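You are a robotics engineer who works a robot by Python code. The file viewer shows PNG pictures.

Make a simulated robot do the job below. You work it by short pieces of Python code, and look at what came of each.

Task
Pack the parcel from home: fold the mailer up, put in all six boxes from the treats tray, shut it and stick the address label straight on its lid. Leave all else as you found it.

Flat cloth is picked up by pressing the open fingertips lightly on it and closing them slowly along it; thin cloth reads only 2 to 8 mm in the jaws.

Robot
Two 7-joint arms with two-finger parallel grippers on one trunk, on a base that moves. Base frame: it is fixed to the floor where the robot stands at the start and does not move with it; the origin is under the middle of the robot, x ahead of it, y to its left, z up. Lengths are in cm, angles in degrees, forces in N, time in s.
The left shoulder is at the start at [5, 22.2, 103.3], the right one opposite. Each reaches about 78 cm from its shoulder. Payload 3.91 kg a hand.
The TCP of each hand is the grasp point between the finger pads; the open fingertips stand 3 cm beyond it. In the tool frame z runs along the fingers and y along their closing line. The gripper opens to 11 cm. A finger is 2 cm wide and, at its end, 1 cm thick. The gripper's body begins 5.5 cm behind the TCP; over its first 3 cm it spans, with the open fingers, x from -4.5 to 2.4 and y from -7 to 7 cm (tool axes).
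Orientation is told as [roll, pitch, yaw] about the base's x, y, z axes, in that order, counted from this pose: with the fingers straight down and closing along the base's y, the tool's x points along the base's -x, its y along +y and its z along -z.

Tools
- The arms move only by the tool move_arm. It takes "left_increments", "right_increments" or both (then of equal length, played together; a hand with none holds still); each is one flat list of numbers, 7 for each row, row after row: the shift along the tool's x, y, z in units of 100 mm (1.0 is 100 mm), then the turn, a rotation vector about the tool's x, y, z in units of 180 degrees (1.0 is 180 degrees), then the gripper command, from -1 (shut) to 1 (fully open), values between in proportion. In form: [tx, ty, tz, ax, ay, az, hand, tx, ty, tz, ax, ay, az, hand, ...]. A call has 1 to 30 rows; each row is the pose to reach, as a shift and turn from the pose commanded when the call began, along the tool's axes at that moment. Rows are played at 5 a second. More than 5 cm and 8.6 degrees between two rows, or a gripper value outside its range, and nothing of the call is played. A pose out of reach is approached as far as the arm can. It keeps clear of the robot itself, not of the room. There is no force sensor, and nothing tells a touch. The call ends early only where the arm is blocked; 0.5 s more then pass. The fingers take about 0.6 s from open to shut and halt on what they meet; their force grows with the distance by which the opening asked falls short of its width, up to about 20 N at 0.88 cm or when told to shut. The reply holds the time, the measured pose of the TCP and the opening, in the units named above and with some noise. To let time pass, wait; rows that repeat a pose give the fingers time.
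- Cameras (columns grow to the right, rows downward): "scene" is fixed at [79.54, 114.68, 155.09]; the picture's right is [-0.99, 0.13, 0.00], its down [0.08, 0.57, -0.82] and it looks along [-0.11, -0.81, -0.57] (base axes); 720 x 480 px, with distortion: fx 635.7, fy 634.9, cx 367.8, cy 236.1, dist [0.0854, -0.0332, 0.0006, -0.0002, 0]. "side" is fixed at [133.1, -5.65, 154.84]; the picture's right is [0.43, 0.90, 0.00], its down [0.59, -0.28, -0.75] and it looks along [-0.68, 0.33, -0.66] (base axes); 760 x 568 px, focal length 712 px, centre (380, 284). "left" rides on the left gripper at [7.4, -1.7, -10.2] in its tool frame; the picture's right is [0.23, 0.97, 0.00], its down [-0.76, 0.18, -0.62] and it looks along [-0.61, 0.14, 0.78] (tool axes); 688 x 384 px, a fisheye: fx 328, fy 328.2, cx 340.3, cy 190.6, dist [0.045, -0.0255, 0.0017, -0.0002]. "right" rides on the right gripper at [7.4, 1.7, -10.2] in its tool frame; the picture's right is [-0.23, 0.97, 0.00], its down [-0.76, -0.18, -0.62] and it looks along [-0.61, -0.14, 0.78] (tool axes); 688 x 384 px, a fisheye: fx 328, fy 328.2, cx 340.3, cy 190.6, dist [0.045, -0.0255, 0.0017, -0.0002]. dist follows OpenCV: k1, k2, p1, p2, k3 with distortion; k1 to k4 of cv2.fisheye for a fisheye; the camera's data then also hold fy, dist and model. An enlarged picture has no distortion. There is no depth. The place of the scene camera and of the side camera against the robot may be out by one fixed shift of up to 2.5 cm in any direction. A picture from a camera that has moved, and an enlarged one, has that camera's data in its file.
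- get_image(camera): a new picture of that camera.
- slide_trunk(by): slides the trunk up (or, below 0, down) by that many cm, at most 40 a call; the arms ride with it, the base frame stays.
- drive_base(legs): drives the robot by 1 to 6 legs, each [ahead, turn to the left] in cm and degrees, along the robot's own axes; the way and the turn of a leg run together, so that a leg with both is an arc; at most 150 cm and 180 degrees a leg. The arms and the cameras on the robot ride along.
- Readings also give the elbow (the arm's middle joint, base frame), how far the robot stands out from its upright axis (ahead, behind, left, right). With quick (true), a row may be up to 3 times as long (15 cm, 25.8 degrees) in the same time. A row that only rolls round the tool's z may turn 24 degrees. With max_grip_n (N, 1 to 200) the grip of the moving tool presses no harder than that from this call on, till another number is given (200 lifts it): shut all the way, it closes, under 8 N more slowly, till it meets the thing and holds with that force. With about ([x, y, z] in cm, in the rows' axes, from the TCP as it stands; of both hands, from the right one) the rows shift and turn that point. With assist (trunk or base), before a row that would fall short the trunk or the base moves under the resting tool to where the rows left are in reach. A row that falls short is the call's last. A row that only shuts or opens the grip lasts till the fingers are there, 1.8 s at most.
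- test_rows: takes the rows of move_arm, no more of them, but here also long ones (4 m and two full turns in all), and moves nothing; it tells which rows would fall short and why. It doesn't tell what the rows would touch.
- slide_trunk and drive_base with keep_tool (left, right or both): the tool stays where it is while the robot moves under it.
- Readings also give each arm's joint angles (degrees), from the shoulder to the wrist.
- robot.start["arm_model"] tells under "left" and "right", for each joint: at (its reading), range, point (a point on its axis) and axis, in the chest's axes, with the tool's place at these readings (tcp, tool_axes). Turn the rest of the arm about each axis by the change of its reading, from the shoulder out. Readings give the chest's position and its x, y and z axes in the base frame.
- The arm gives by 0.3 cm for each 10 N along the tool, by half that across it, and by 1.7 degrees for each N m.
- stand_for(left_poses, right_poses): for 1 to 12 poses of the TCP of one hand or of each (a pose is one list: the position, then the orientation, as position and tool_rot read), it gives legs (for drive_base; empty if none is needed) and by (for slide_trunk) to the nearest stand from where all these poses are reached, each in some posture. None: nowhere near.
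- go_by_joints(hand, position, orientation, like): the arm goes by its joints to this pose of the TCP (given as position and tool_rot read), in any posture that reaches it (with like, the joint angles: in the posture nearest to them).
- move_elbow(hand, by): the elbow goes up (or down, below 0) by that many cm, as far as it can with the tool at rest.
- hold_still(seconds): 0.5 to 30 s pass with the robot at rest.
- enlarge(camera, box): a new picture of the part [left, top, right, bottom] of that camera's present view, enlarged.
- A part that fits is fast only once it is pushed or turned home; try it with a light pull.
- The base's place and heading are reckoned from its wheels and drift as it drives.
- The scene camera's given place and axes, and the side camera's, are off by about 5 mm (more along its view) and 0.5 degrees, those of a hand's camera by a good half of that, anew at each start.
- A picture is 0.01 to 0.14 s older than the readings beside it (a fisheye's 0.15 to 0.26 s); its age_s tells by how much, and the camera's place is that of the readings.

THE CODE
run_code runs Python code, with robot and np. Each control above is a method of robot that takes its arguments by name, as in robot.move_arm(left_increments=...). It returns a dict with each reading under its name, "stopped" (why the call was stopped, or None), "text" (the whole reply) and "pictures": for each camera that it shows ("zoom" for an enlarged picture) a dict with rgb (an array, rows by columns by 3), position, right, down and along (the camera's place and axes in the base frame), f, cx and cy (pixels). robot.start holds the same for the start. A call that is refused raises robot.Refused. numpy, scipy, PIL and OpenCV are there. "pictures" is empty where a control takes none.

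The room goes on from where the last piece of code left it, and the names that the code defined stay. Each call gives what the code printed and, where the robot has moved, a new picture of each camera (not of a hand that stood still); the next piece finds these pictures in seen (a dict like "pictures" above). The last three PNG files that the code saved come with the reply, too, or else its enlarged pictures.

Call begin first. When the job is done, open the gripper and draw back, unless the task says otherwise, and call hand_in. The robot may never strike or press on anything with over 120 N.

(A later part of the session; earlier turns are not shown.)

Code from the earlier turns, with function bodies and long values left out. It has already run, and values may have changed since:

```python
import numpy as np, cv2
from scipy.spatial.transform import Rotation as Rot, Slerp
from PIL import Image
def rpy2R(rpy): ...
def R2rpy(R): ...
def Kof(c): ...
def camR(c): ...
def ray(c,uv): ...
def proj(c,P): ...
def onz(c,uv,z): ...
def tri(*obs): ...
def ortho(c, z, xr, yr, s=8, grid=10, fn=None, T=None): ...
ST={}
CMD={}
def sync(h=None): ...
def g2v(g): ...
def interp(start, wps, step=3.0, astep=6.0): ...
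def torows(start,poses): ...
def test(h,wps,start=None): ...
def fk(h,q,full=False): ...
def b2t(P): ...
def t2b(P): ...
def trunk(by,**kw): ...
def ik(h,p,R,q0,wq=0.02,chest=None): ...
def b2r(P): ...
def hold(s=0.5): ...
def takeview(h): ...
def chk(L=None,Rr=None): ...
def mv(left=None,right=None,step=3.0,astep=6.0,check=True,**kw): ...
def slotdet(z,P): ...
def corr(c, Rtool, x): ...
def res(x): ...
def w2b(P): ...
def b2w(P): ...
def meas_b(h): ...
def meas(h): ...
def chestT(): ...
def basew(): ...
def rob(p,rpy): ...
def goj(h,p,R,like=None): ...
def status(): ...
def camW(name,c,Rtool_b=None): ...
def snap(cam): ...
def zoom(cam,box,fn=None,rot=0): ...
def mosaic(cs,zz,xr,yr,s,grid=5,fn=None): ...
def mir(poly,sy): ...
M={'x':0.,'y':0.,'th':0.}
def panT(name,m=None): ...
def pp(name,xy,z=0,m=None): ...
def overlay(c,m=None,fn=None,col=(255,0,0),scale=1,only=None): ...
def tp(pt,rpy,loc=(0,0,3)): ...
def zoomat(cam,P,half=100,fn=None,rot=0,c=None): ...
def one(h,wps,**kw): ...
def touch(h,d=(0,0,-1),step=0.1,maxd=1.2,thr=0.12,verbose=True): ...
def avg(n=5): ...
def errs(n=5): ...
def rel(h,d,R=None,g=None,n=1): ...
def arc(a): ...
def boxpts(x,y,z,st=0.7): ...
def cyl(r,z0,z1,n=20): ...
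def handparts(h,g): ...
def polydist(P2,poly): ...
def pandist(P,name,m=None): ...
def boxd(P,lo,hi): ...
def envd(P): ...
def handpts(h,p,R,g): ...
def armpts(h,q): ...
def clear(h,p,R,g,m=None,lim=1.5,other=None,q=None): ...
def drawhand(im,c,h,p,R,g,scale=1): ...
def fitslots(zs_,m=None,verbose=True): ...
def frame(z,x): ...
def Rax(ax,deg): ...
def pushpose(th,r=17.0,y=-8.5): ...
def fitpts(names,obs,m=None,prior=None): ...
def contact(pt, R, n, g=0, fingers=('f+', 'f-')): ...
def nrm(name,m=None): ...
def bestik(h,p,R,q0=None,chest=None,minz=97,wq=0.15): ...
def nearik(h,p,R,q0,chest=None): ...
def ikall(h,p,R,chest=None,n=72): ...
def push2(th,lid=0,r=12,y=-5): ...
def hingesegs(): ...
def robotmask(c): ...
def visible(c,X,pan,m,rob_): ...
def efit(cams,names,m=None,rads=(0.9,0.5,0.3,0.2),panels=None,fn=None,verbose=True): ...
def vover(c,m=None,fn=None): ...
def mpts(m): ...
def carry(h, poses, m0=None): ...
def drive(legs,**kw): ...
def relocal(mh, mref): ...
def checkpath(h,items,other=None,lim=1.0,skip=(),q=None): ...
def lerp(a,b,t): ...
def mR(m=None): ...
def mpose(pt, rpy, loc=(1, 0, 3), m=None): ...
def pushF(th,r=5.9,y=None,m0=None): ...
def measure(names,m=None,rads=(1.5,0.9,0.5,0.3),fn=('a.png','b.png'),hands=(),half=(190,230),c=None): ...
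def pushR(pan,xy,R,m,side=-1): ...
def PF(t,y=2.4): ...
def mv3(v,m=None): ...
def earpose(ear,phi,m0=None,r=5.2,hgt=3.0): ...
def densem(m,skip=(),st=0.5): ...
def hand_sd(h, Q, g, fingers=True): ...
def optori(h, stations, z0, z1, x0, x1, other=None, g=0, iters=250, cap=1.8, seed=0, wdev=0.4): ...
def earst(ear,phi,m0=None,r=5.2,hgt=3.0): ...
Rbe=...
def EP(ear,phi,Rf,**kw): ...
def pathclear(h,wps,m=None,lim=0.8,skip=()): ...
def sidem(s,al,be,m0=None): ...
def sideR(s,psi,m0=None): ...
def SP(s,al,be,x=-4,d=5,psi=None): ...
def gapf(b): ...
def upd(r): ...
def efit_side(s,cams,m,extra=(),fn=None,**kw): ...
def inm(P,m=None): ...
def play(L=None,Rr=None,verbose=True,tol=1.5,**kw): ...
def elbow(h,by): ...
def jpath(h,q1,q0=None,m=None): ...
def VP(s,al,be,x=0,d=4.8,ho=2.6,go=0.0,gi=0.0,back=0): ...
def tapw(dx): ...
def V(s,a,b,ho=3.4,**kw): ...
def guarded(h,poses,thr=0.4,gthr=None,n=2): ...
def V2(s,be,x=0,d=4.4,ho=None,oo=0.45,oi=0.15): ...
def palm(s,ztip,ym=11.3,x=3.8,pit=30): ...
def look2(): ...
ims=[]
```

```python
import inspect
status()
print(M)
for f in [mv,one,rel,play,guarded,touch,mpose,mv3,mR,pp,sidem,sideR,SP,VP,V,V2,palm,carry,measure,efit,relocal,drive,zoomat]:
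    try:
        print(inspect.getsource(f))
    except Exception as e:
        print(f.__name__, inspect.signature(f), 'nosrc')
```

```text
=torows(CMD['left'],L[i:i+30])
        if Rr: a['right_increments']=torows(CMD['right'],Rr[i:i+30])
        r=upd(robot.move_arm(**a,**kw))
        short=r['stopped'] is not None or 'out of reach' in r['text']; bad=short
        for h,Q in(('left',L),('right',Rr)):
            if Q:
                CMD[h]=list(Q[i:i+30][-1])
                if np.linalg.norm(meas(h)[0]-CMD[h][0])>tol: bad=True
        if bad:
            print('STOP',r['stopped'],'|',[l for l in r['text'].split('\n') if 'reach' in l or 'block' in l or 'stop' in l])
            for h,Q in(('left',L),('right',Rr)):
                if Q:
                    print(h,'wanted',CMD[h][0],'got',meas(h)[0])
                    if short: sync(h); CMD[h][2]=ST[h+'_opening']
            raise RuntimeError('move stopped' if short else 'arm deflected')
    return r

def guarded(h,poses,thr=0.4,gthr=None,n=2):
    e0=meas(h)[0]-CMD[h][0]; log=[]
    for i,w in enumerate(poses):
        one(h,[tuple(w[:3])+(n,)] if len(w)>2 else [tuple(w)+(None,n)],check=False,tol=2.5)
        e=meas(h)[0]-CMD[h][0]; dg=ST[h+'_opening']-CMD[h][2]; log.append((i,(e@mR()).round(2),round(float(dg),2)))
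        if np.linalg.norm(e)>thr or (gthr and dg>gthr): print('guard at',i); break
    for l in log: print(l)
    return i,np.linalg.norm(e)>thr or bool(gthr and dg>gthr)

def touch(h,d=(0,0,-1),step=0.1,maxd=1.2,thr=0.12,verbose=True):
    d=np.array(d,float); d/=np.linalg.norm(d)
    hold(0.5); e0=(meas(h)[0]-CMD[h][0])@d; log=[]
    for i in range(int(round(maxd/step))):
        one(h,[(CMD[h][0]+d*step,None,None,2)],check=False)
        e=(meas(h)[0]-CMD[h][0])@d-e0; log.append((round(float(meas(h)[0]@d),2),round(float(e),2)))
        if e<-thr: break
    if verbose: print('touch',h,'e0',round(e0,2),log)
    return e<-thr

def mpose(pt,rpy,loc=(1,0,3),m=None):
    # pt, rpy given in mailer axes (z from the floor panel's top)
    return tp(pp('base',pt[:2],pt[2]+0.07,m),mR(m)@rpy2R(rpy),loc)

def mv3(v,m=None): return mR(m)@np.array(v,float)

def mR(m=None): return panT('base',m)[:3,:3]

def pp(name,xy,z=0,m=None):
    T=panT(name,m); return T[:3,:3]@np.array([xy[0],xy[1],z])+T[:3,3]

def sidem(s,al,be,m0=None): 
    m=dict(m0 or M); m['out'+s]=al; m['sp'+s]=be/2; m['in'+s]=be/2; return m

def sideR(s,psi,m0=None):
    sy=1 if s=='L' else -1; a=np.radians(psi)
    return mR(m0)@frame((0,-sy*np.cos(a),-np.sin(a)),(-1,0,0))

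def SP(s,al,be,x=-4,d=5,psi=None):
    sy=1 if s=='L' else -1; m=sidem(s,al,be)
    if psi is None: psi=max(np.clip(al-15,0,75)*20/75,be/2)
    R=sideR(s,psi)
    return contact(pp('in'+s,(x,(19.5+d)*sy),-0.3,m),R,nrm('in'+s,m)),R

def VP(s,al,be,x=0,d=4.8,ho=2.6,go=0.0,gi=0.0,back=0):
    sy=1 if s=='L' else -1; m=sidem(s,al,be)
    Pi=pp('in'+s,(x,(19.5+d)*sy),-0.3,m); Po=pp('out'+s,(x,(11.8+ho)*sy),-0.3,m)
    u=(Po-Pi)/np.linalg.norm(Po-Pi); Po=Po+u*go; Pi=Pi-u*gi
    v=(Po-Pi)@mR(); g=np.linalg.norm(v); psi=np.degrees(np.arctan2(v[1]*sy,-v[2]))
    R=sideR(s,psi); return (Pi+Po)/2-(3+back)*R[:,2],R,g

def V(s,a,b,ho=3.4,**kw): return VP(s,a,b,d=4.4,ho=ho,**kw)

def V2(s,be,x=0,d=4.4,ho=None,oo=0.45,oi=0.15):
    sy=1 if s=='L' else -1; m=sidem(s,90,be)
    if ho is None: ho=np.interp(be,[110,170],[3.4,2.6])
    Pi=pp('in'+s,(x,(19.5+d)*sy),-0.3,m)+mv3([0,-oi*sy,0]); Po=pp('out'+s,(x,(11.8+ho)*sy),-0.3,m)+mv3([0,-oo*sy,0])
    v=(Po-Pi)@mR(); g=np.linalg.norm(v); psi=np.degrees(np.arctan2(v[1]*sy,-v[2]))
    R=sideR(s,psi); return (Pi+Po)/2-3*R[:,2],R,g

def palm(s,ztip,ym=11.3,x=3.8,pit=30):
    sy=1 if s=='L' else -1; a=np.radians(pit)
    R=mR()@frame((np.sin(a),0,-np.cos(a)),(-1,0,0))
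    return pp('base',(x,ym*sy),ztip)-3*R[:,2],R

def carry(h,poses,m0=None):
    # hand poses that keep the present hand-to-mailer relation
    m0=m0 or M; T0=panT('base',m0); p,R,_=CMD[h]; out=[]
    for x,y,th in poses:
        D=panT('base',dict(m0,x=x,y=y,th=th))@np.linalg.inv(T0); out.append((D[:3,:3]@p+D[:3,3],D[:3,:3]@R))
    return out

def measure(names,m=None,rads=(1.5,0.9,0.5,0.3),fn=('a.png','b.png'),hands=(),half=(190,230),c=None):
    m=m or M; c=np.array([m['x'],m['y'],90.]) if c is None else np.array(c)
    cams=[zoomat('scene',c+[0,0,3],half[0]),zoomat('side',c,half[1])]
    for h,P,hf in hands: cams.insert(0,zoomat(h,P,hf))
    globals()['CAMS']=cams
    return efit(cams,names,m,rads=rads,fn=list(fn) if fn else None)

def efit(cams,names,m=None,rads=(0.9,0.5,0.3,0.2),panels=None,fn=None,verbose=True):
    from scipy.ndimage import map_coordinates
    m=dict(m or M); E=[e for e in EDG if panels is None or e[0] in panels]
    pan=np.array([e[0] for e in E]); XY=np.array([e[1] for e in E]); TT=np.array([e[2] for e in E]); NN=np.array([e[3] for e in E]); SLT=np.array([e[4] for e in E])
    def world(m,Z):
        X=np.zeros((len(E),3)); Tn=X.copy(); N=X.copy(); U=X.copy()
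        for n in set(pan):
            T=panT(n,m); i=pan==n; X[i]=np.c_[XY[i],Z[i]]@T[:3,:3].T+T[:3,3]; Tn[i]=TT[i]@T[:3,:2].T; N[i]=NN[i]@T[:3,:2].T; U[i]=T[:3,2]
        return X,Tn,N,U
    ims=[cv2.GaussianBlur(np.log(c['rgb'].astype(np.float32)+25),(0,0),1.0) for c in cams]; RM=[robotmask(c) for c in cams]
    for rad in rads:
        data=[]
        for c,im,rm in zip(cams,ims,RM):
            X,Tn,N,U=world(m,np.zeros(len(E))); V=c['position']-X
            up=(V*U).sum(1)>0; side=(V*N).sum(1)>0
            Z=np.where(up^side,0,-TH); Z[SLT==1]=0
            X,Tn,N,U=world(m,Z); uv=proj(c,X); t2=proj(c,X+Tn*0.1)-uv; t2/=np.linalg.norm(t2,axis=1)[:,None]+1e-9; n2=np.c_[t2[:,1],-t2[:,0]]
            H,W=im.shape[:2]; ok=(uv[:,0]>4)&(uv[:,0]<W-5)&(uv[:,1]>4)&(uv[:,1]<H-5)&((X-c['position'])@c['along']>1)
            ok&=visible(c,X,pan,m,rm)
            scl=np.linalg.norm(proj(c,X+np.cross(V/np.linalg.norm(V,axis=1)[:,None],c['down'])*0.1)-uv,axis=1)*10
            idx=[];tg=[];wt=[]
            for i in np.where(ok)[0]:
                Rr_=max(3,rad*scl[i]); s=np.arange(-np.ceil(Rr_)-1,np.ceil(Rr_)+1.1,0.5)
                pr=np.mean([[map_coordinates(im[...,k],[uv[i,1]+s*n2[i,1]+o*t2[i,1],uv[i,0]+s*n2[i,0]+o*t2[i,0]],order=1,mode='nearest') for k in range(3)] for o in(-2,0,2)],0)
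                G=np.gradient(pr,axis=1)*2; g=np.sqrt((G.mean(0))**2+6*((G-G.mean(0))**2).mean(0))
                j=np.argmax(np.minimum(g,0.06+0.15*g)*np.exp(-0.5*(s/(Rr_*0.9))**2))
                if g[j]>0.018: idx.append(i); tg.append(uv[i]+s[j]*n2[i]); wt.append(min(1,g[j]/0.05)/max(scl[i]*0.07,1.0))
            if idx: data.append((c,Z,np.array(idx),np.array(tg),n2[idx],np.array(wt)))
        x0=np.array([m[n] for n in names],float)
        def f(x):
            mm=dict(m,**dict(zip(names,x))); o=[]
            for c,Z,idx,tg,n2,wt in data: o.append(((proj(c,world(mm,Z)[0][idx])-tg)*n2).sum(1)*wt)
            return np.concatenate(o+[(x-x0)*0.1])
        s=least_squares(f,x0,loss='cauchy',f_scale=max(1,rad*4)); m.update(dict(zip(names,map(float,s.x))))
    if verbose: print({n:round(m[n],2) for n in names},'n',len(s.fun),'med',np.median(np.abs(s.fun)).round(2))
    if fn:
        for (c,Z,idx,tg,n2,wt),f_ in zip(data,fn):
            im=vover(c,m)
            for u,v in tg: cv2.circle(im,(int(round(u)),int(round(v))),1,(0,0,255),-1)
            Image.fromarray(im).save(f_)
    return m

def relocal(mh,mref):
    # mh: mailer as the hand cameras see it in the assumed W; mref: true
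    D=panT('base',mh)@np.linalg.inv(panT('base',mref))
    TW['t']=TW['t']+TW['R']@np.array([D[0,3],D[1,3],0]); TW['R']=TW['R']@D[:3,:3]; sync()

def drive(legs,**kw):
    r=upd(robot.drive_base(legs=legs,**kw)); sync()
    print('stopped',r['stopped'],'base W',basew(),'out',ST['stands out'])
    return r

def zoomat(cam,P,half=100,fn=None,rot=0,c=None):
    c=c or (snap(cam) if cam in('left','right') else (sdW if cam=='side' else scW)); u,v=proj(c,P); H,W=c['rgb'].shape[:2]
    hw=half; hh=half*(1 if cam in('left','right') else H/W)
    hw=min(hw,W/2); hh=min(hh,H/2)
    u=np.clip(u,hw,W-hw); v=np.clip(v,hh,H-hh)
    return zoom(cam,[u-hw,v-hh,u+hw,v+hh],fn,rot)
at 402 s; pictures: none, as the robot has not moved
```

```python
status()
print(M)
```

```text
left p [ -5.79 -15.18  87.55] rpy [ -0.3 -29.2 123.2] open 1.99 err [ 0.05 -0.05  0.5 ] J [62.9, 18.7, -81.1, 85.4, 35.7, -91.9, 98.7] elb [-26. -37. 106.]
right p [ 9.25 -7.22 87.5 ] rpy [ -0.1 -15.9 124.4] open 10.98 err [0.26 0.3  0.67] J [89.5, 5.6, -124.4, 50.6, 111.3, -48.0, 6.0] elb [ 28. -33. 118.]
base [  3.7  -66.96  89.52] chest z 119.14 t 401.6
{'x': 4.863710778599099, 'y': -10.83697720184031, 'th': 123.37972980430783, 'front': 86.24914071232122, 'back': 86.2411548608696, 'lid': -2.4749477390542878, 'tuck': 0.0, 'feL': 87, 'beL': 90.14270685553863, 'wingL': 0.901937698044962, 'outL': 87, 'spL': 87.0, 'inL': 87.0, 'feR': 0.0, 'beR': 0.0, 'wingR': 0.0, 'outR': 0.0, 'spR': 0.0, 'inR': 0.0}
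at 402 s; pictures: none, as the robot has not moved
```

```python
M.update(sidem('L',90,180))
one('left',[rel('left',[0,0,0.6],None,2.6,2)],check=False)
one('left',[rel('left',[0,0,1.5],None,2.6,2)],check=False)
one('left',[rel('left',[0,0,12],None,3.0,1)])
hold(1.0)
m=measure(['x','y','th','outL','front','back','lid'])
status()
```

```text
{'x': 4.82, 'y': -10.84, 'th': 123.35, 'outL': 91.47, 'front': 86.19, 'back': 86.98, 'lid': -2.73} n 294 med 0.48
left p [ -5.77 -15.33 101.18] rpy [  0.1 -30.1 123.4] open 3.06 err [ 0.06 -0.2   0.03] J [74.4, 19.2, -72.6, 93.1, 45.0, -107.8, 95.5] elb [-26. -35. 112.]
right p [ 9.25 -7.21 87.49] rpy [ -0.2 -15.7 124.4] open 10.98 err [0.27 0.31 0.66] J [89.8, 5.6, -124.4, 50.9, 111.4, -48.3, 6.2] elb [ 28. -33. 118.]
base [  3.7  -66.96  89.52] chest z 119.04 t 405.4
at 405 s; pictures: scene, left, side, a.png, b.png
```

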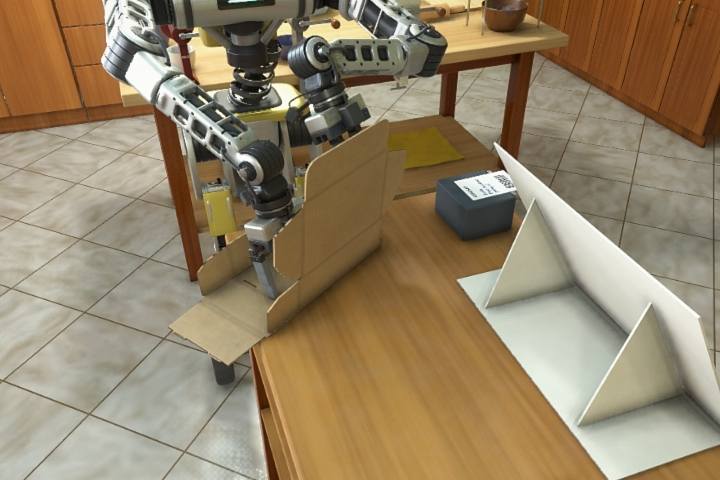

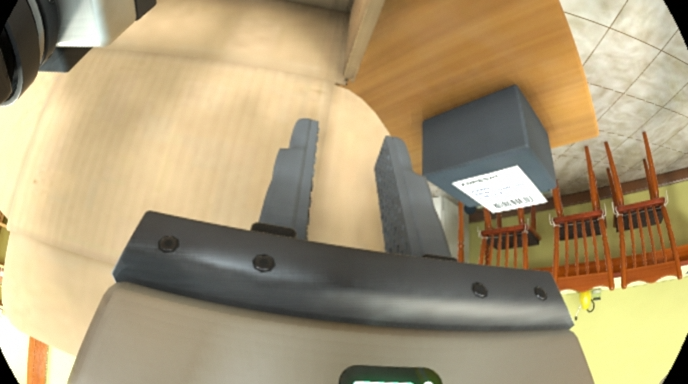

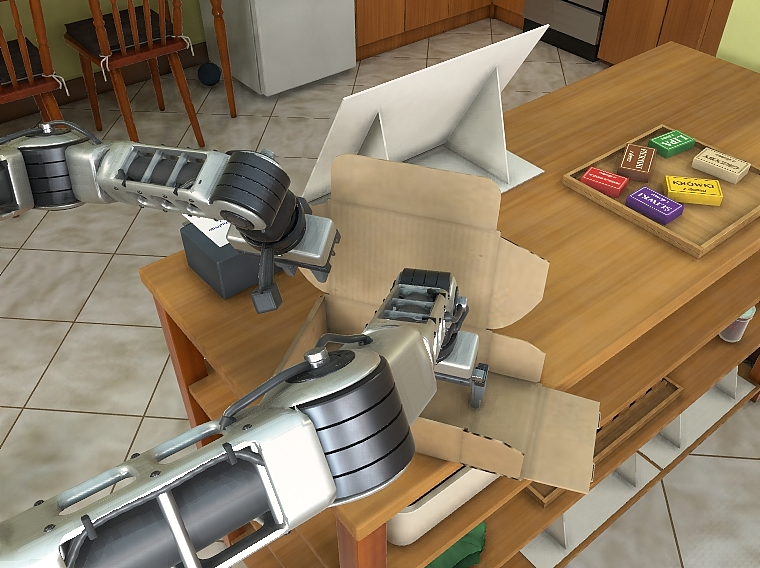

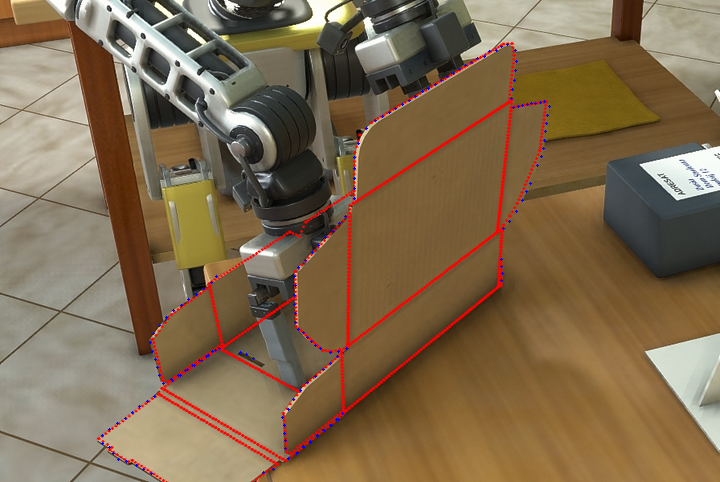

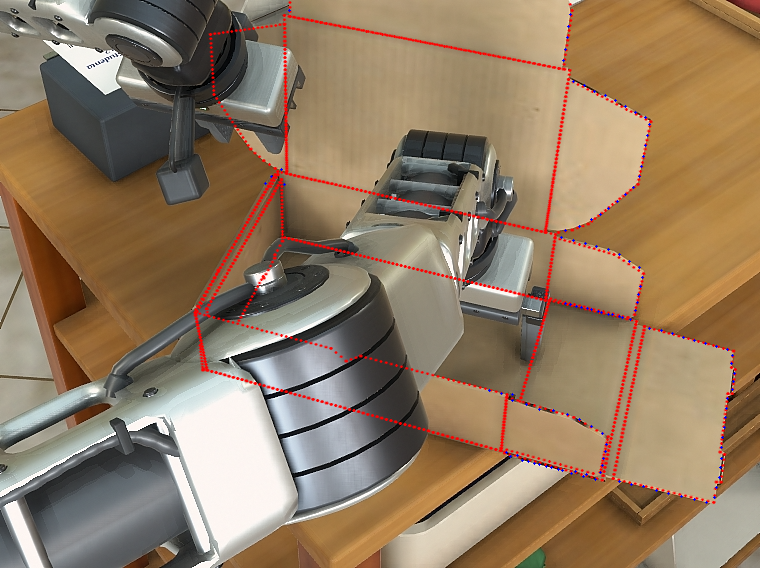

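```python
M.update({k:m[k] for k in ['x','y','th','front','back','lid']})
one('right',[rel('right',[0,0,1.2],None,None,2)],check=False)
one('right',[rel('right',[-0.5,-1,9],None,6,1)])
z=zoomat('right',pp('base',(0,11),2),80,'a.png')
c=snap('right'); Image.fromarray(vover(c,M)).save('b.png')
status()
```

```text
left p [ -5.77 -15.19 100.98] rpy [  0.  -30.  123.5] open 3.06 err [ 0.07 -0.05 -0.17] J [74.9, 19.4, -73.6, 93.0, 45.6, -107.1, 96.1] elb [-27. -34. 112.]
right p [ 8.5 -8.4 97.2] rpy [  0.2 -15.4 124.4] open 7.1 err [0.01 0.12 0.17] J [102.8, 9.6, -122.7, 62.5, 113.6, -55.0, 11.2] elb [ 29. -34. 125.]
base [  3.7  -66.96  89.52] chest z 119.15 t 407.9
at 408 s; pictures: scene, right, side, a.png, b.png
```

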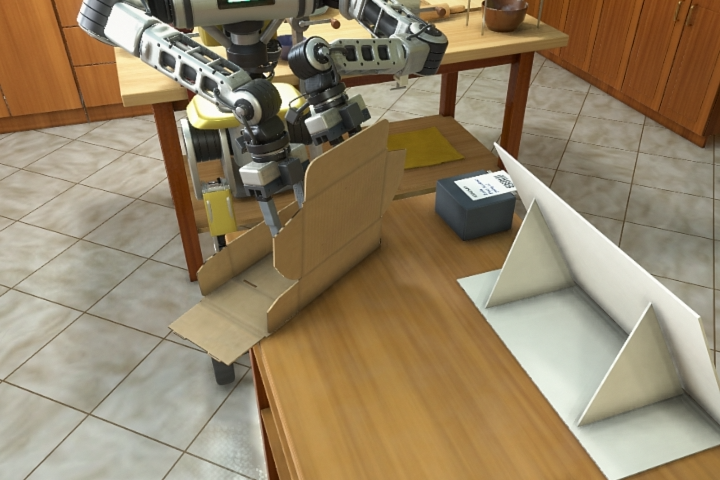

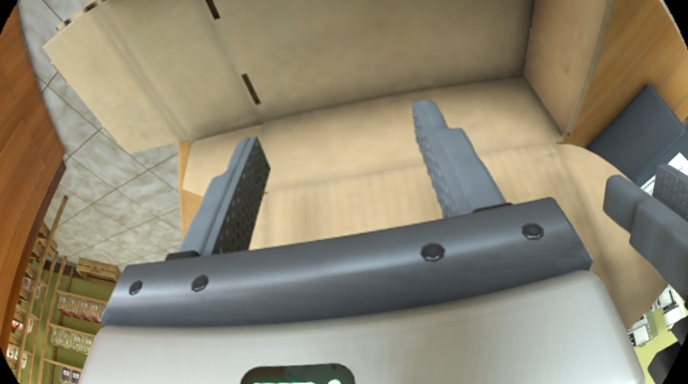

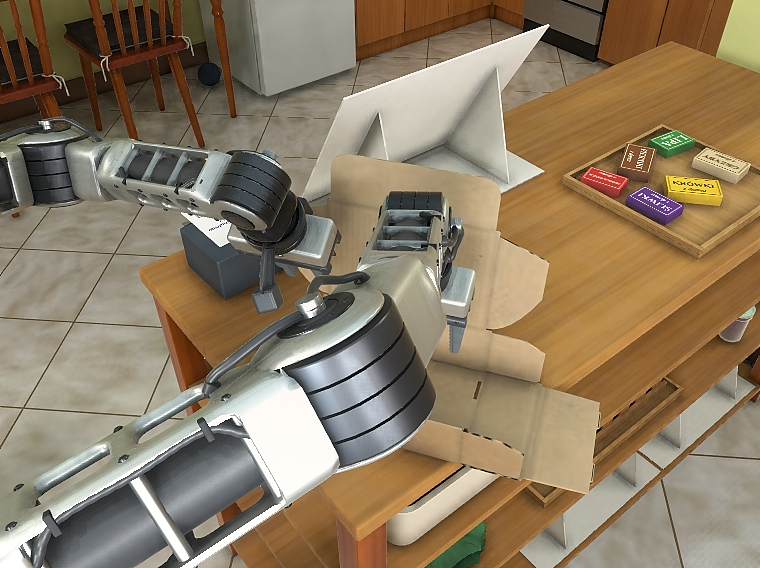

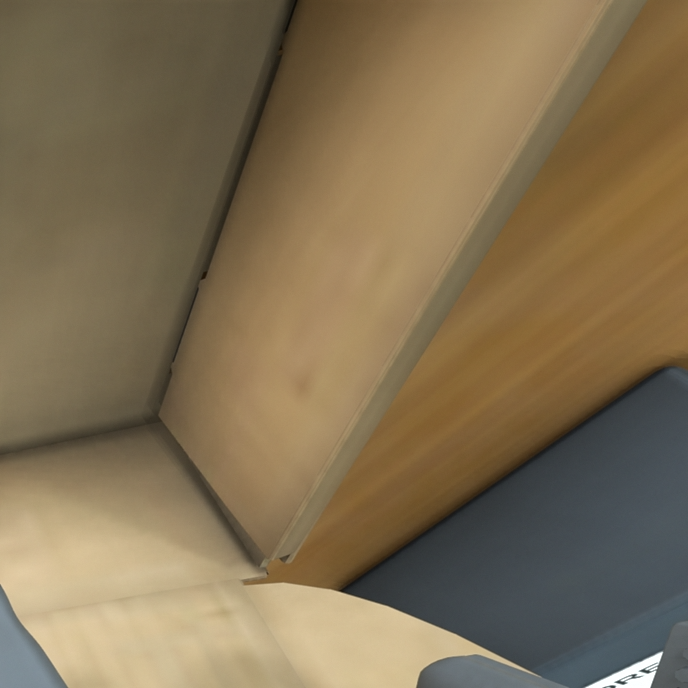

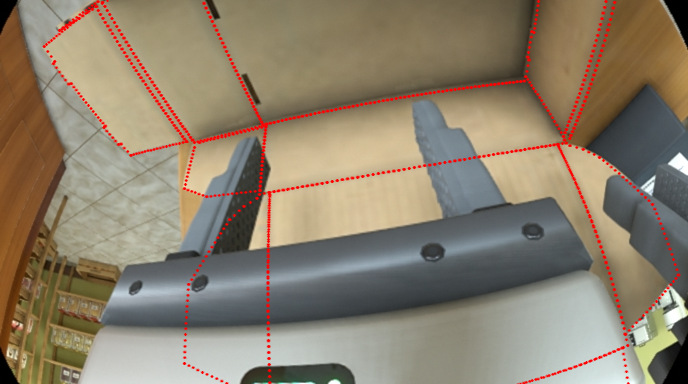

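```python
M['outL']=90
def frontgrip(y=0,dep=1.0,m=None,sgn=1,tilt=0):
    m=m or M
    p=pp('front',(-(14.7-dep),y),-0.15,m)
    dn=pp('front',(-7.55,y),-0.15,m)-pp('front',(-14.7,y),-0.15,m); dn/=np.linalg.norm(dn)
    R=frame(dn,mv3([0,-sgn,0],m)); R=R@Rot.from_euler('y',tilt,degrees=True).as_matrix()
    return p,R
for h in('right','left'):
  for sgn in(1,-1):
    print(h,sgn)
    for t in np.linspace(0,1,4):
        m=dict(M,x=M['x']+(2.5-M['x'])*t,th=M['th']+(56.6-M['th'])*t)
        p,R=frontgrip(0,1.0,m,sgn); q,e,mg=nearik(h,p,R,ST[h+'_joint angles'])
        print(round(m['th']),p.round(1),R2rpy(R).round(0),None if q is None else (q.round(0),e.round(0),round(mg)))
```

```text
right 1
123 [  9.3 -17.6  90.4] [  -4.    0. -147.] (array([  99.,   13., -124.,   79.,  105.,  -58.,  -63.]), array([ 31., -33., 123.]), 23)
101 [  5.6 -18.8  90.4] [  -4.    0. -169.] (array([  99.,    7., -123.,   78.,  104.,  -59.,  -36.]), array([ 28., -33., 123.]), 24)
79 [  1.7 -18.8  90.4] [ -4.   0. 169.] (array([  99.,   -1., -124.,   71.,  108.,  -60.,  -13.]), array([ 24., -33., 123.]), 22)
57 [ -2.  -17.6  90.4] [ -4.   0. 147.] (array([  96.,  -10., -124.,   57.,  111.,  -65.,    5.]), array([ 19., -34., 121.]), 13)
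right -1
123 [  9.3 -17.6  90.4] [ 4.  0. 33.] (array([ 108.,    5., -139.,   79.,  122.,  -47.,  111.]), array([ 27., -34., 127.]), 8)
101 [  5.6 -18.8  90.4] [ 4.  0. 11.] (array([ 108.,   -0., -138.,   78.,  121.,  -48.,  139.]), array([ 24., -34., 127.]), 9)
79 [  1.7 -18.8  90.4] [  4.   0. -11.] (array([ 106.,   -8., -139.,   71.,  126.,  -51.,  161.]), array([ 20., -34., 126.]), 8)
57 [ -2.  -17.6  90.4] [  4.   0. -33.] (array([ 106.,  -21., -149.,   57.,  145.,  -53.,  174.]), array([ 14., -36., 125.]), -2)
left 1
123 [  9.3 -17.6  90.4] [  -4.    0. -147.] (array([  51.,  -17.,  -38.,   58.,   17., -106.,  166.]), array([ -9., -40., 103.]), 6)
101 [  5.6 -18.8  90.4] [  -4.    0. -169.] (array([  57.,    0.,  -58.,   71.,   43., -103.,  156.]), array([-17., -37., 104.]), 12)
79 [  1.7 -18.8  90.4] [ -4.   0. 169.] (array([  57.,    9.,  -60.,   78.,   50., -101.,  135.]), array([-21., -37., 104.]), 14)
57 [ -2.  -17.6  90.4] [ -4.   0. 147.] (array([ 60.,  16., -64.,  80.,  57., -96., 111.]), array([-25., -37., 105.]), 19)
left -1
123 [  9.3 -17.6  90.4] [ 4.  0. 33.] (array([ 70.,  -5., -77.,  58.,  62., -91.,   4.]), array([-14., -34., 110.]), 18)
101 [  5.6 -18.8  90.4] [ 4.  0. 11.] (array([ 71.,   5., -80.,  71.,  65., -90., -15.]), array([-19., -34., 110.]), 25)
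79 [  1.7 -18.8  90.4] [  4.   0. -11.] (array([ 71.,  14., -82.,  78.,  69., -88., -37.]), array([-24., -34., 110.]), 27)
57 [ -2.  -17.6  90.4] [  4.   0. -33.] (array([ 72.,  19., -81.,  80.,  71., -86., -64.]), array([-26., -35., 110.]), 29)
at 408 s; pictures: none, as the robot has not moved
```

```python
wR=[(np.array([14,-15,104.]),None,4),(np.array([30,-22,106.]),rpy2R([0,-15,100]),0)]
pathclear('right',wR); one('right',wR)
p,R=frontgrip(0,1.0,M,-1)
wL=[(CMD['left'][0]+mv3([-8,-3,1]),None,3),(p-R[:,2]*9,R,3.0)]
pathclear('left',wL); one('left',wL)
m=measure(['x','y','th','front','back','lid'],hands=[('left',p,110)],fn=('a.png',))
status()
```

```text
right path clearance min 3.9 at 0/29 
left path clearance min 4.9 at 0/33 
{'x': 4.89, 'y': -10.94, 'th': 123.51, 'front': 86.19, 'back': 84.58, 'lid': 0.27} n 279 med 0.51
left p [  9.6  -18.22  99.23] rpy [ 3.9  0.2 33.1] open 3.06 err [-0.01 -0.11 -0.18] J [86.5, -2.5, -86.5, 63.7, 81.5, -92.5, 9.2] elb [-15. -33. 118.]
right p [ 30.01 -21.93 106.  ] rpy [  0.1 -15.4  99.7] open 0.0 err [0.01 0.07 0.  ] J [124.3, 58.3, -122.3, 111.3, 95.6, -69.7, 39.3] elb [ 50. -48. 128.]
base [  3.7  -66.96  89.52] chest z 119.08 t 414.8
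at 415 s; pictures: scene, right, left, side, a.png
```

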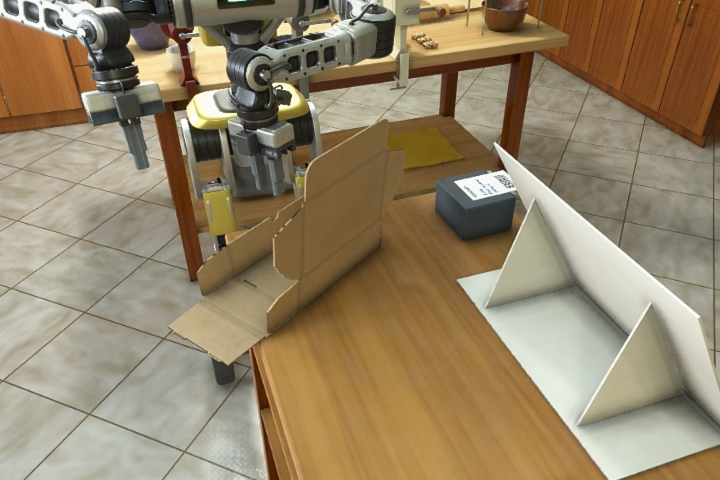

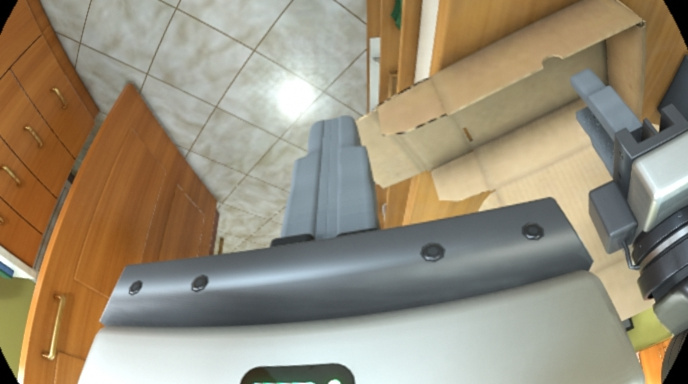

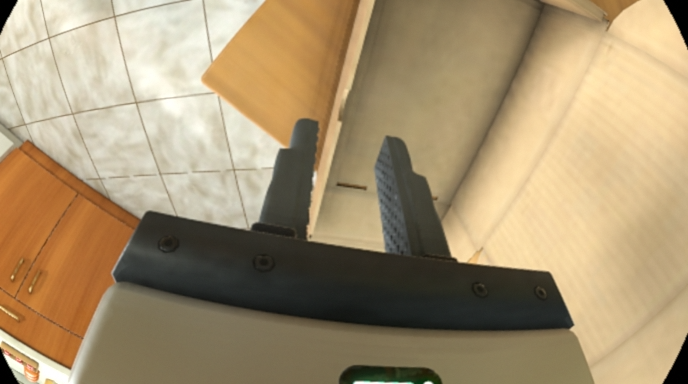

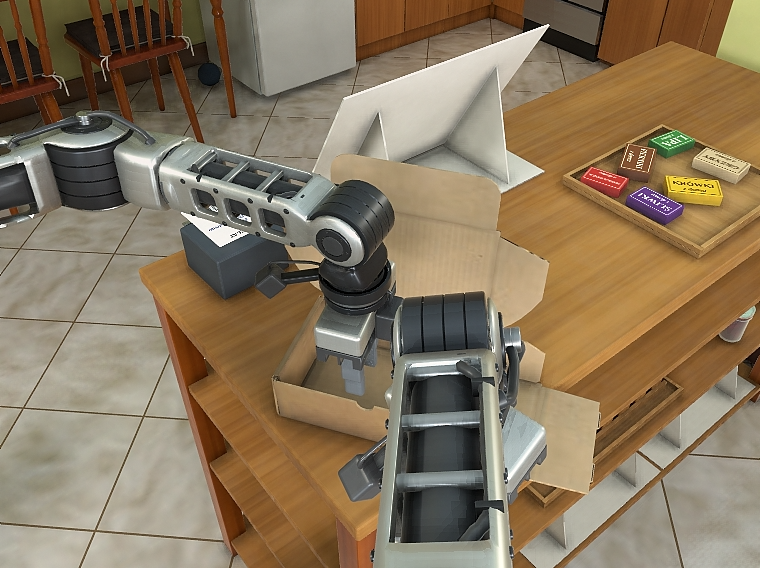

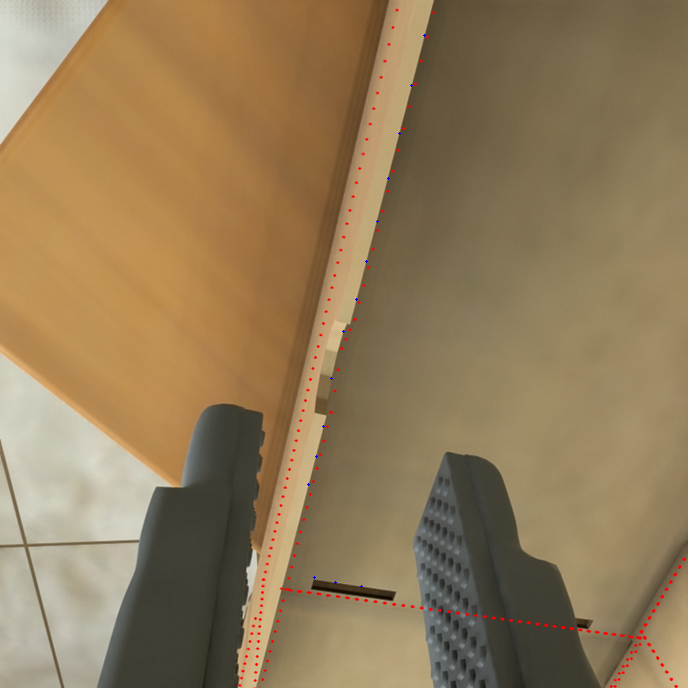

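```python
M['front']=87
p,R=frontgrip(0,1.6,M,-1)
one('left',[(p,R,3.0)],step=2)
one('left',[(p,R,0,4)],check=False,max_grip_n=20)
print(ST['left_opening'],(meas('left')[0]-CMD['left'][0])@mR())
tgt=(2.5,-10.6,56.6)
ps=[tuple(np.array([M['x'],M['y'],M['th']])*(1-t)+np.array(tgt)*t) for t in np.linspace(0,1,17)[1:]]
W=carry('left',ps)
one('left',[(a,b,0) for a,b in W],astep=4.5)
M.update(x=tgt[0],y=tgt[1],th=tgt[2])
print(ST['left_opening'],(meas('left')[0]-CMD['left'][0])@mR())
m=measure(['x','y','th','front','back','lid'])
status()
```

```text
0.28 [-0.13  0.07 -0.03]
0.28 [-0.06 -0.23 -0.05]
{'x': 2.39, 'y': -10.84, 'th': 56.87, 'front': 88.52, 'back': 83.82, 'lid': 1.43} n 198 med 0.53
left p [ -1.73 -17.45  89.78] rpy [  3.1   0.2 -33.4] open 0.28 err [ 0.16 -0.18 -0.05] J [78.2, 18.5, -93.3, 77.3, 78.9, -78.0, -63.0] elb [-26. -34. 114.]
right p [ 30.01 -21.92 105.99] rpy [  0.1 -15.4  99.7] open 0.0 err [ 0.01  0.08 -0.01] J [123.6, 58.3, -122.7, 111.5, 94.9, -68.9, 39.6] elb [ 50. -48. 128.]
base [  3.7  -66.96  89.52] chest z 119.79 t 422.2
at 422 s; pictures: scene, left, side, a.png, b.png
```

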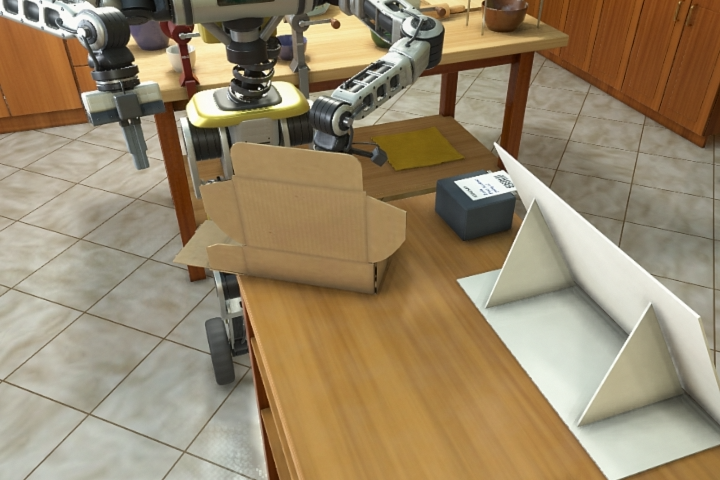

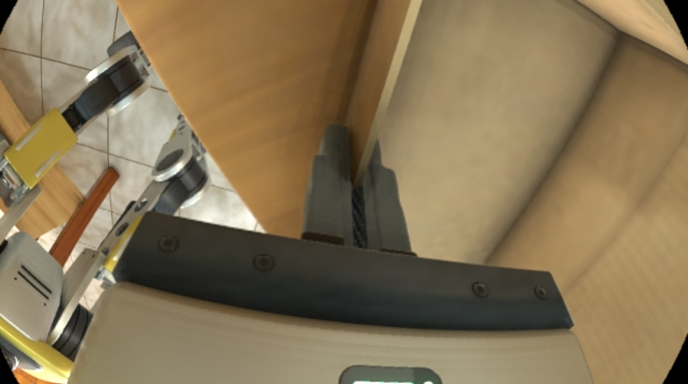

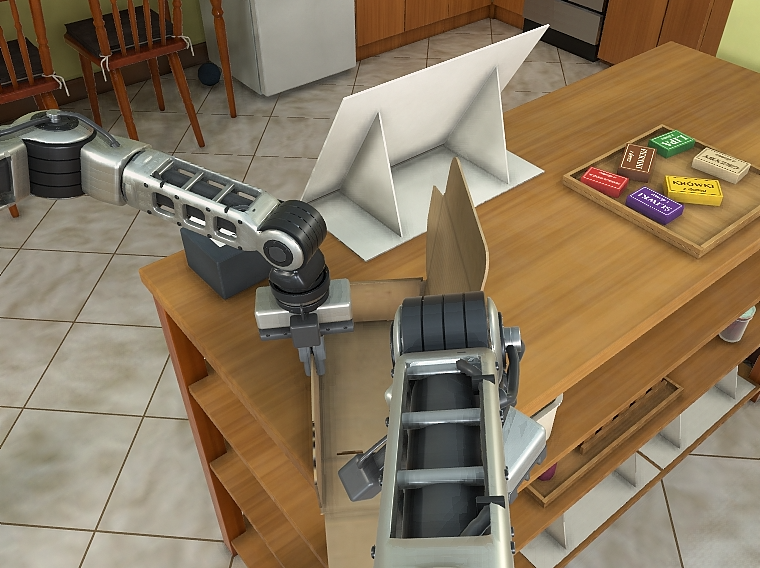

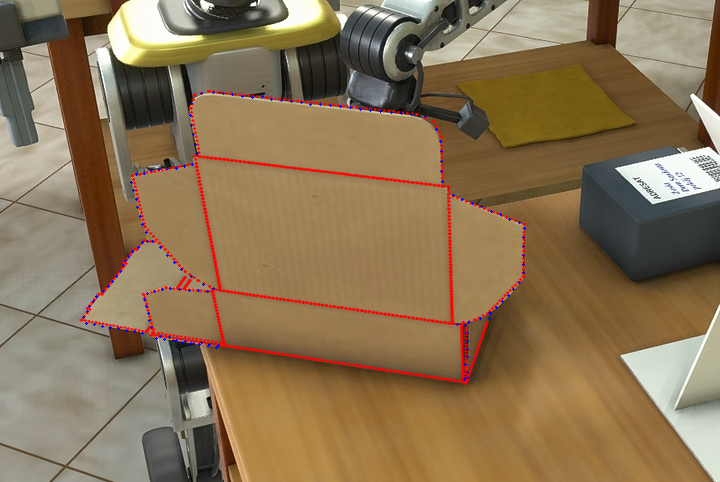

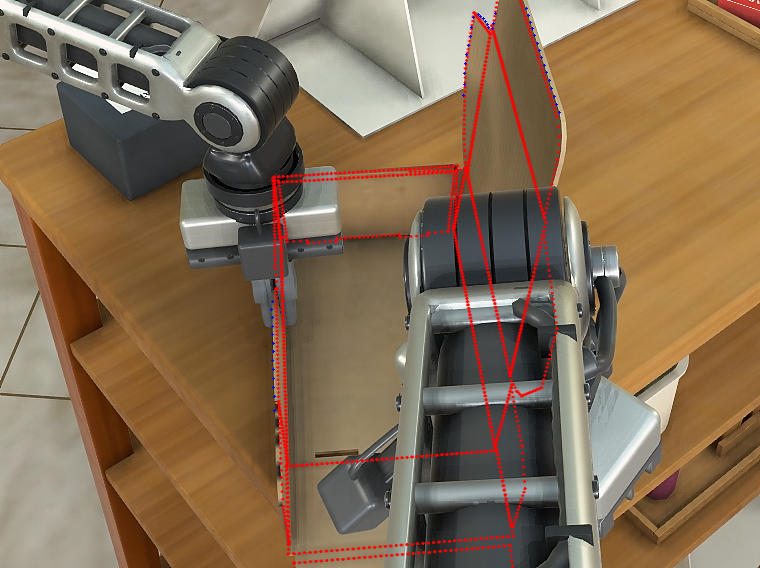

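```python
M.update(x=m['x'],y=m['y'],th=m['th'],back=85,lid=0.3,front=88)
one('left',[(None,None,2.2,3)] if False else [rel('left',[0,0,0],None,2.2,3)],check=False)
m2=dict(M,front=89)
p,R=frontgrip(4.5,2.2,m2,-1)
one('left',[(p,R,2.2)],step=2)
one('left',[(p,R,0,4)],check=False,max_grip_n=200)
print(ST['left_opening'],(meas('left')[0]-CMD['left'][0])@mR())
one('left',[rel('left',[0,0,-0.4],None,0,3)],check=False)
print(ST['left_opening'],(meas('left')[0]-CMD['left'][0])@mR())
one('right',[(np.array([24,-26,108.]),rpy2R([0,-15,57]),0)])
m=measure(['x','y','th','front','back','lid','outR'],hands=[('right',pp('base',(0,-10),0),150),('left',pp('base',(0,-8),0),120)],fn=('a.png','b.png'))
status()
```

```text
0.27 [-0.14 -0.02  0.14]
0.27 [-0.16 -0.01  0.54]
{'x': 2.24, 'y': -11.1, 'th': 56.95, 'front': 91.51, 'back': 85.78, 'lid': -1.57, 'outR': -0.09} n 283 med 0.39
left p [ -5.7  -15.03  89.39] rpy [  1.    0.1 -33.2] open 0.27 err [-0.06 -0.13  0.54] J [78.0, 20.0, -93.3, 70.4, 81.3, -78.4, -71.3] elb [-27. -34. 114.]
right p [ 24.01 -26.   108.03] rpy [  0.3 -15.3  56.9] open 0.0 err [0.01 0.   0.03] J [127.9, 44.8, -121.5, 118.8, 96.3, -77.6, 100.2] elb [ 46. -44. 133.]
base [  3.7  -66.96  89.52] chest z 119.9 t 428.6
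at 429 s; pictures: scene, right, left, side, a.png, b.png
```

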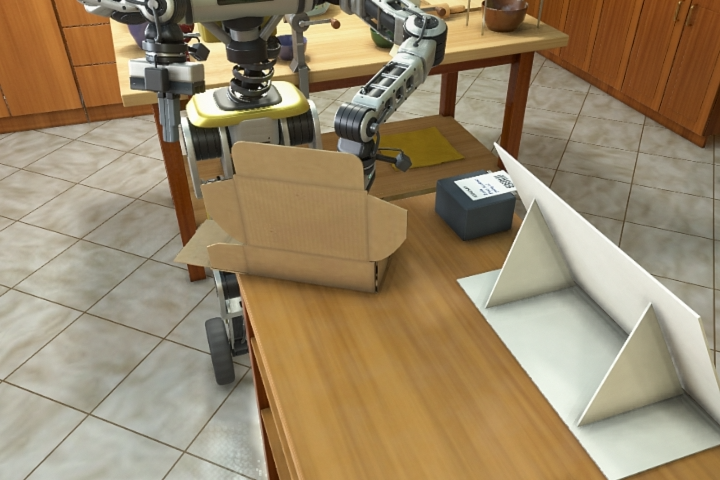

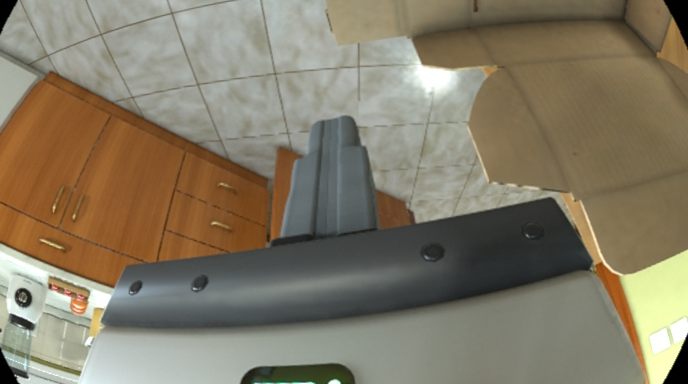

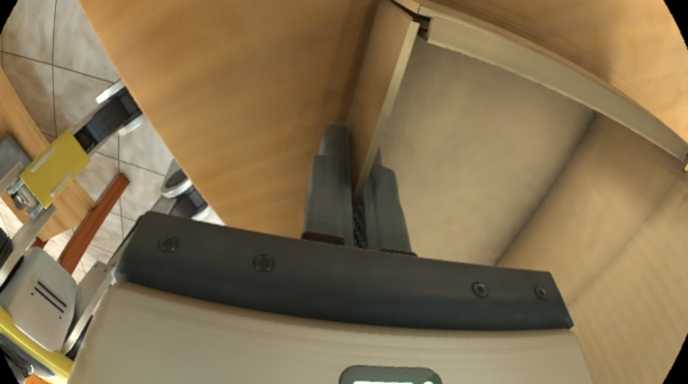

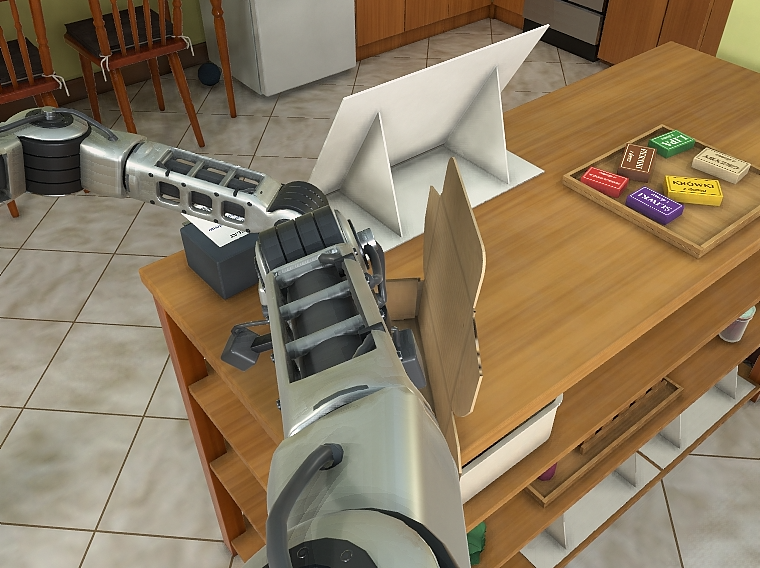

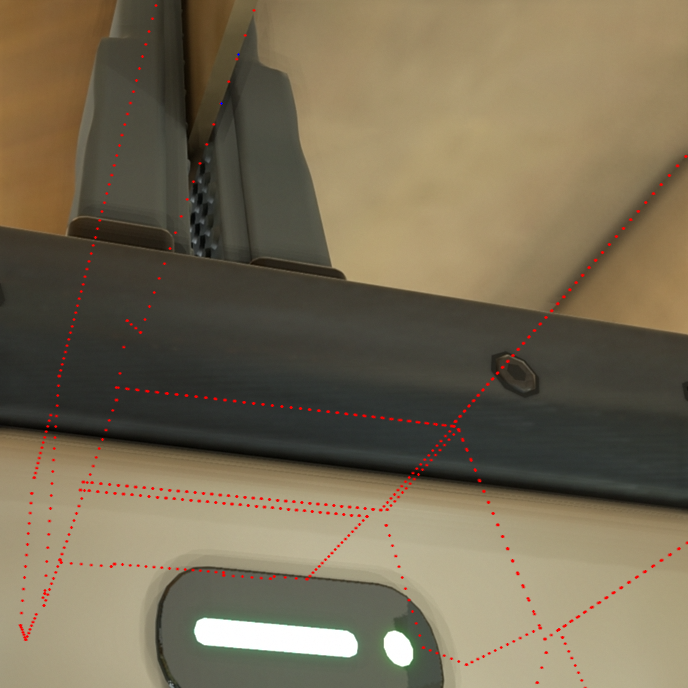

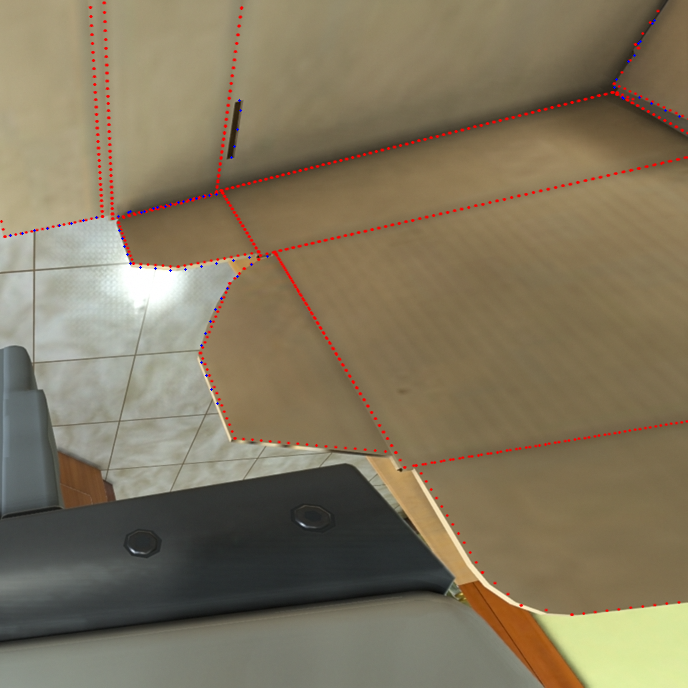

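```python
M.update(x=m['x'],y=m['y'],th=m['th'],back=m['back'],lid=m['lid'],front=90)
for k,v in list(globals().items()):
    if callable(v) and getattr(v,'__name__','')=='<lambda>':
        try:
            a,b=v(0),v(1)
            if np.shape(a)==(3,3):
                Rm=mR(dict(M,th=123.4)); print(k,[(R[:,2]@Rm).round(2) for R in(a,b)],[(R[:,0]@Rm).round(2) for R in(a,b)])
        except Exception as e: pass
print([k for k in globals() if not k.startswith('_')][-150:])
```

```text
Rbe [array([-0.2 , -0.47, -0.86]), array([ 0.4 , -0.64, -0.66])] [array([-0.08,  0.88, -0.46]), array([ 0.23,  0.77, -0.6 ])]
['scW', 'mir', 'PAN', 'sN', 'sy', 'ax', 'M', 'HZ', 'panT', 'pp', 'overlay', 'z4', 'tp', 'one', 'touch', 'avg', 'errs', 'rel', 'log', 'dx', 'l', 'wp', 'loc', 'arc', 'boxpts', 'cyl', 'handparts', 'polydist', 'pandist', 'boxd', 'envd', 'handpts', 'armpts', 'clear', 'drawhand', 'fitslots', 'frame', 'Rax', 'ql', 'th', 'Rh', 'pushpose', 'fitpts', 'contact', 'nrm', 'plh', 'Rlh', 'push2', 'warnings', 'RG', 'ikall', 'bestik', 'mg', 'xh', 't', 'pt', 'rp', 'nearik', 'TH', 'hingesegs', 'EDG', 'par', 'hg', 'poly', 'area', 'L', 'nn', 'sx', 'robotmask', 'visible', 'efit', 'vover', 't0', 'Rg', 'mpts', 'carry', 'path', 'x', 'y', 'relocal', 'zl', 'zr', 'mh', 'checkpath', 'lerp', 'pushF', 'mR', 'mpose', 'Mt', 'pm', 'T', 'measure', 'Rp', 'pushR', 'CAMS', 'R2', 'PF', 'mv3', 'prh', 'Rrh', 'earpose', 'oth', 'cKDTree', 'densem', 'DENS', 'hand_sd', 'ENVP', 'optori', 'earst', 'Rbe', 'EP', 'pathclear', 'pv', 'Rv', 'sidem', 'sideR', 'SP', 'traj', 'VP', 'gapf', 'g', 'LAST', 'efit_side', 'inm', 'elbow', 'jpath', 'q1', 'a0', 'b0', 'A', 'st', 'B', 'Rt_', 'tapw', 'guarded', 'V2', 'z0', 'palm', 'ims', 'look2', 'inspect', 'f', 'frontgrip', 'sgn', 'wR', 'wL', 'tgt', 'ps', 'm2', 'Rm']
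at 429 s; pictures: none, as the robot has not moved
```

```python
Rm0=mR(dict(M,th=123.4))
def mirR(Rw):
    a=Rm0.T@Rw; S=np.diag([1,-1,1.])
    return mR()@frame(S@a[:,2],S@a[:,0])
RbeR=lambda t: mirR(Rbe(t))
oth=(*meas('left'),0.3)
items=[]
for phi in [-15,0,20,45,70,90,110,129]:
    p,R=EP('beR',phi,RbeR); items.append((phi,p,R,0,dict(M,beR=max(phi,0))))
checkpath('right',items,other=oth,lim=1.5)
print(CMD['right'][0],R2rpy(CMD['right'][1]),R2rpy(items[0][2]),R2rpy(items[-1][2]))
items=[]
for phi in [-15,0,20,45,70,90,110,129]:
    p,R=earpose('feR',phi,dict(M,beR=88)); items.append((phi,p,R,0,dict(M,beR=88,feR=max(phi,0))))
checkpath('right',items,other=oth,lim=1.5)
print(R2rpy(items[0][2]),R2rpy(items[-1][2]))
```

```text
-15 [ 22.6 -10.9  89.8] [ 77.  34. -94.  55. 119. -65. -44.] mg 45 elb [ 41. -38. 114.] ['f+-beR 1.4', 'body-wingR 1.0']
0 [ 22.6 -12.8  89.7] [ 77.  41. -96.  69. 114. -56. -39.] mg 50 elb [ 44. -40. 114.] ['f+-beR 0.0', 'f--beR 1.0', 'body-wingR 0.5']
20 [ 22.1 -15.   89.5] [ 78.  46. -98.  83. 105. -47. -30.] mg 49 elb [ 46. -41. 115.] ['f+-beR 0.0', 'f--beR 0.9', 'body-wingR 1.4']
45 [ 20.1 -16.5  89.6] [  78.   49. -100.   94.   87.  -39.  -14.] mg 47 elb [ 47. -42. 115.] ['f+-beR 0.0', 'f--beR 0.7']
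70 [ 17.6 -17.2  89.6] [ 75.  48. -99. 101.  64. -38.   4.] mg 43 elb [ 47. -42. 114.] ['f+-beR 0.0', 'f--beR 0.3', 'body-wingR 1.5']
90 [ 15.5 -17.2  89.4] [ 70.  46. -95. 104.  46. -41.  15.] mg 40 elb [ 46. -42. 112.] ['f+-beR 0.0', 'f--beR 0.0']
110 [ 13.8 -16.8  89.1] [ 65.  43. -91. 105.  32. -44.  22.] mg 39 elb [ 45. -42. 110.] ['f+-beR 0.3', 'f--beR 0.0']
129 [ 12.6 -15.6  88.7] [ 62.  40. -91. 103.  21. -46.  27.] mg 41 elb [ 43. -41. 109.] ['f+-base 1.4', 'f+-beR 0.5', 'f--beR 0.0', 'body-feR 1.2']
[ 24. -26. 108.] [ -0. -15.  57.] [ 18.76 -25.73 140.14] [-34.06 -36.8  163.63]
-15 [ 10.  -29.5  90. ] [ 106.   16. -135.  123.   49.  -53.   64.] mg 12 elb [ 33. -34. 127.] ['f--feR 1.4']
0 [ 11.4 -28.7  89.8] [ 107.   18. -137.  122.   49.  -51.   63.] mg 10 elb [ 34. -35. 127.] ['f+-feR 0.9', 'f--feR 0.0']
20 [ 13.3 -27.5  89.5] [ 107.   25. -138.  121.   47.  -45.   57.] mg 9 elb [ 37. -36. 126.] ['f+-feR 0.9', 'f--feR 0.0']
45 [ 13.9 -25.2  89.5] [ 107.   28. -139.  117.   52.  -36.   49.] mg 8 elb [ 39. -37. 126.] ['f+-feR 0.7', 'f--feR 0.0']
70 [ 13.5 -22.8  89.5] [ 107.   28. -139.  110.   62.  -28.   40.] mg 8 elb [ 39. -37. 126.] ['f+-feR 0.3', 'f--feR 0.0']
90 [ 12.6 -20.9  89.5] [ 106.   27. -138.  104.   75.  -23.   28.] mg 9 elb [ 38. -36. 126.] ['f+-feR 0.0', 'f--feR 0.0']
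110 [ 11.6 -19.5  89.5] [ 102.   28. -134.   99.   87.  -23.   15.] mg 13 elb [ 39. -36. 124.] ['f+-feR 0.0', 'f--feR 0.3', 'f--beR 1.3']
129 [ 10.1 -19.   89.4] [  98.   28. -129.   95.   94.  -25.    7.] mg 18 elb [ 39. -36. 122.] ['f+-feR 0.0', 'f--feR 0.6']
[-19.27 -16.62 152.66] [  3.64 -30.   145.13]
at 429 s; pictures: none, as the robot has not moved
```

```python
p,R=EP('beR',-12,RbeR)
w=[(CMD['right'][0]+mv3([2,-8,-2]),None,0),(p+mv3([0,-12,6]),R,0),(p+mv3([0.3,-5,0]),R,0),(p,R,0)]
pathclear('right',w)
print(chk(None,interp(CMD['right'],w,3,6))[1][:600])
```

```text
right path clearance min 1.0 at 47/48 
every row is in reach
at 429 s; pictures: scene, side
```

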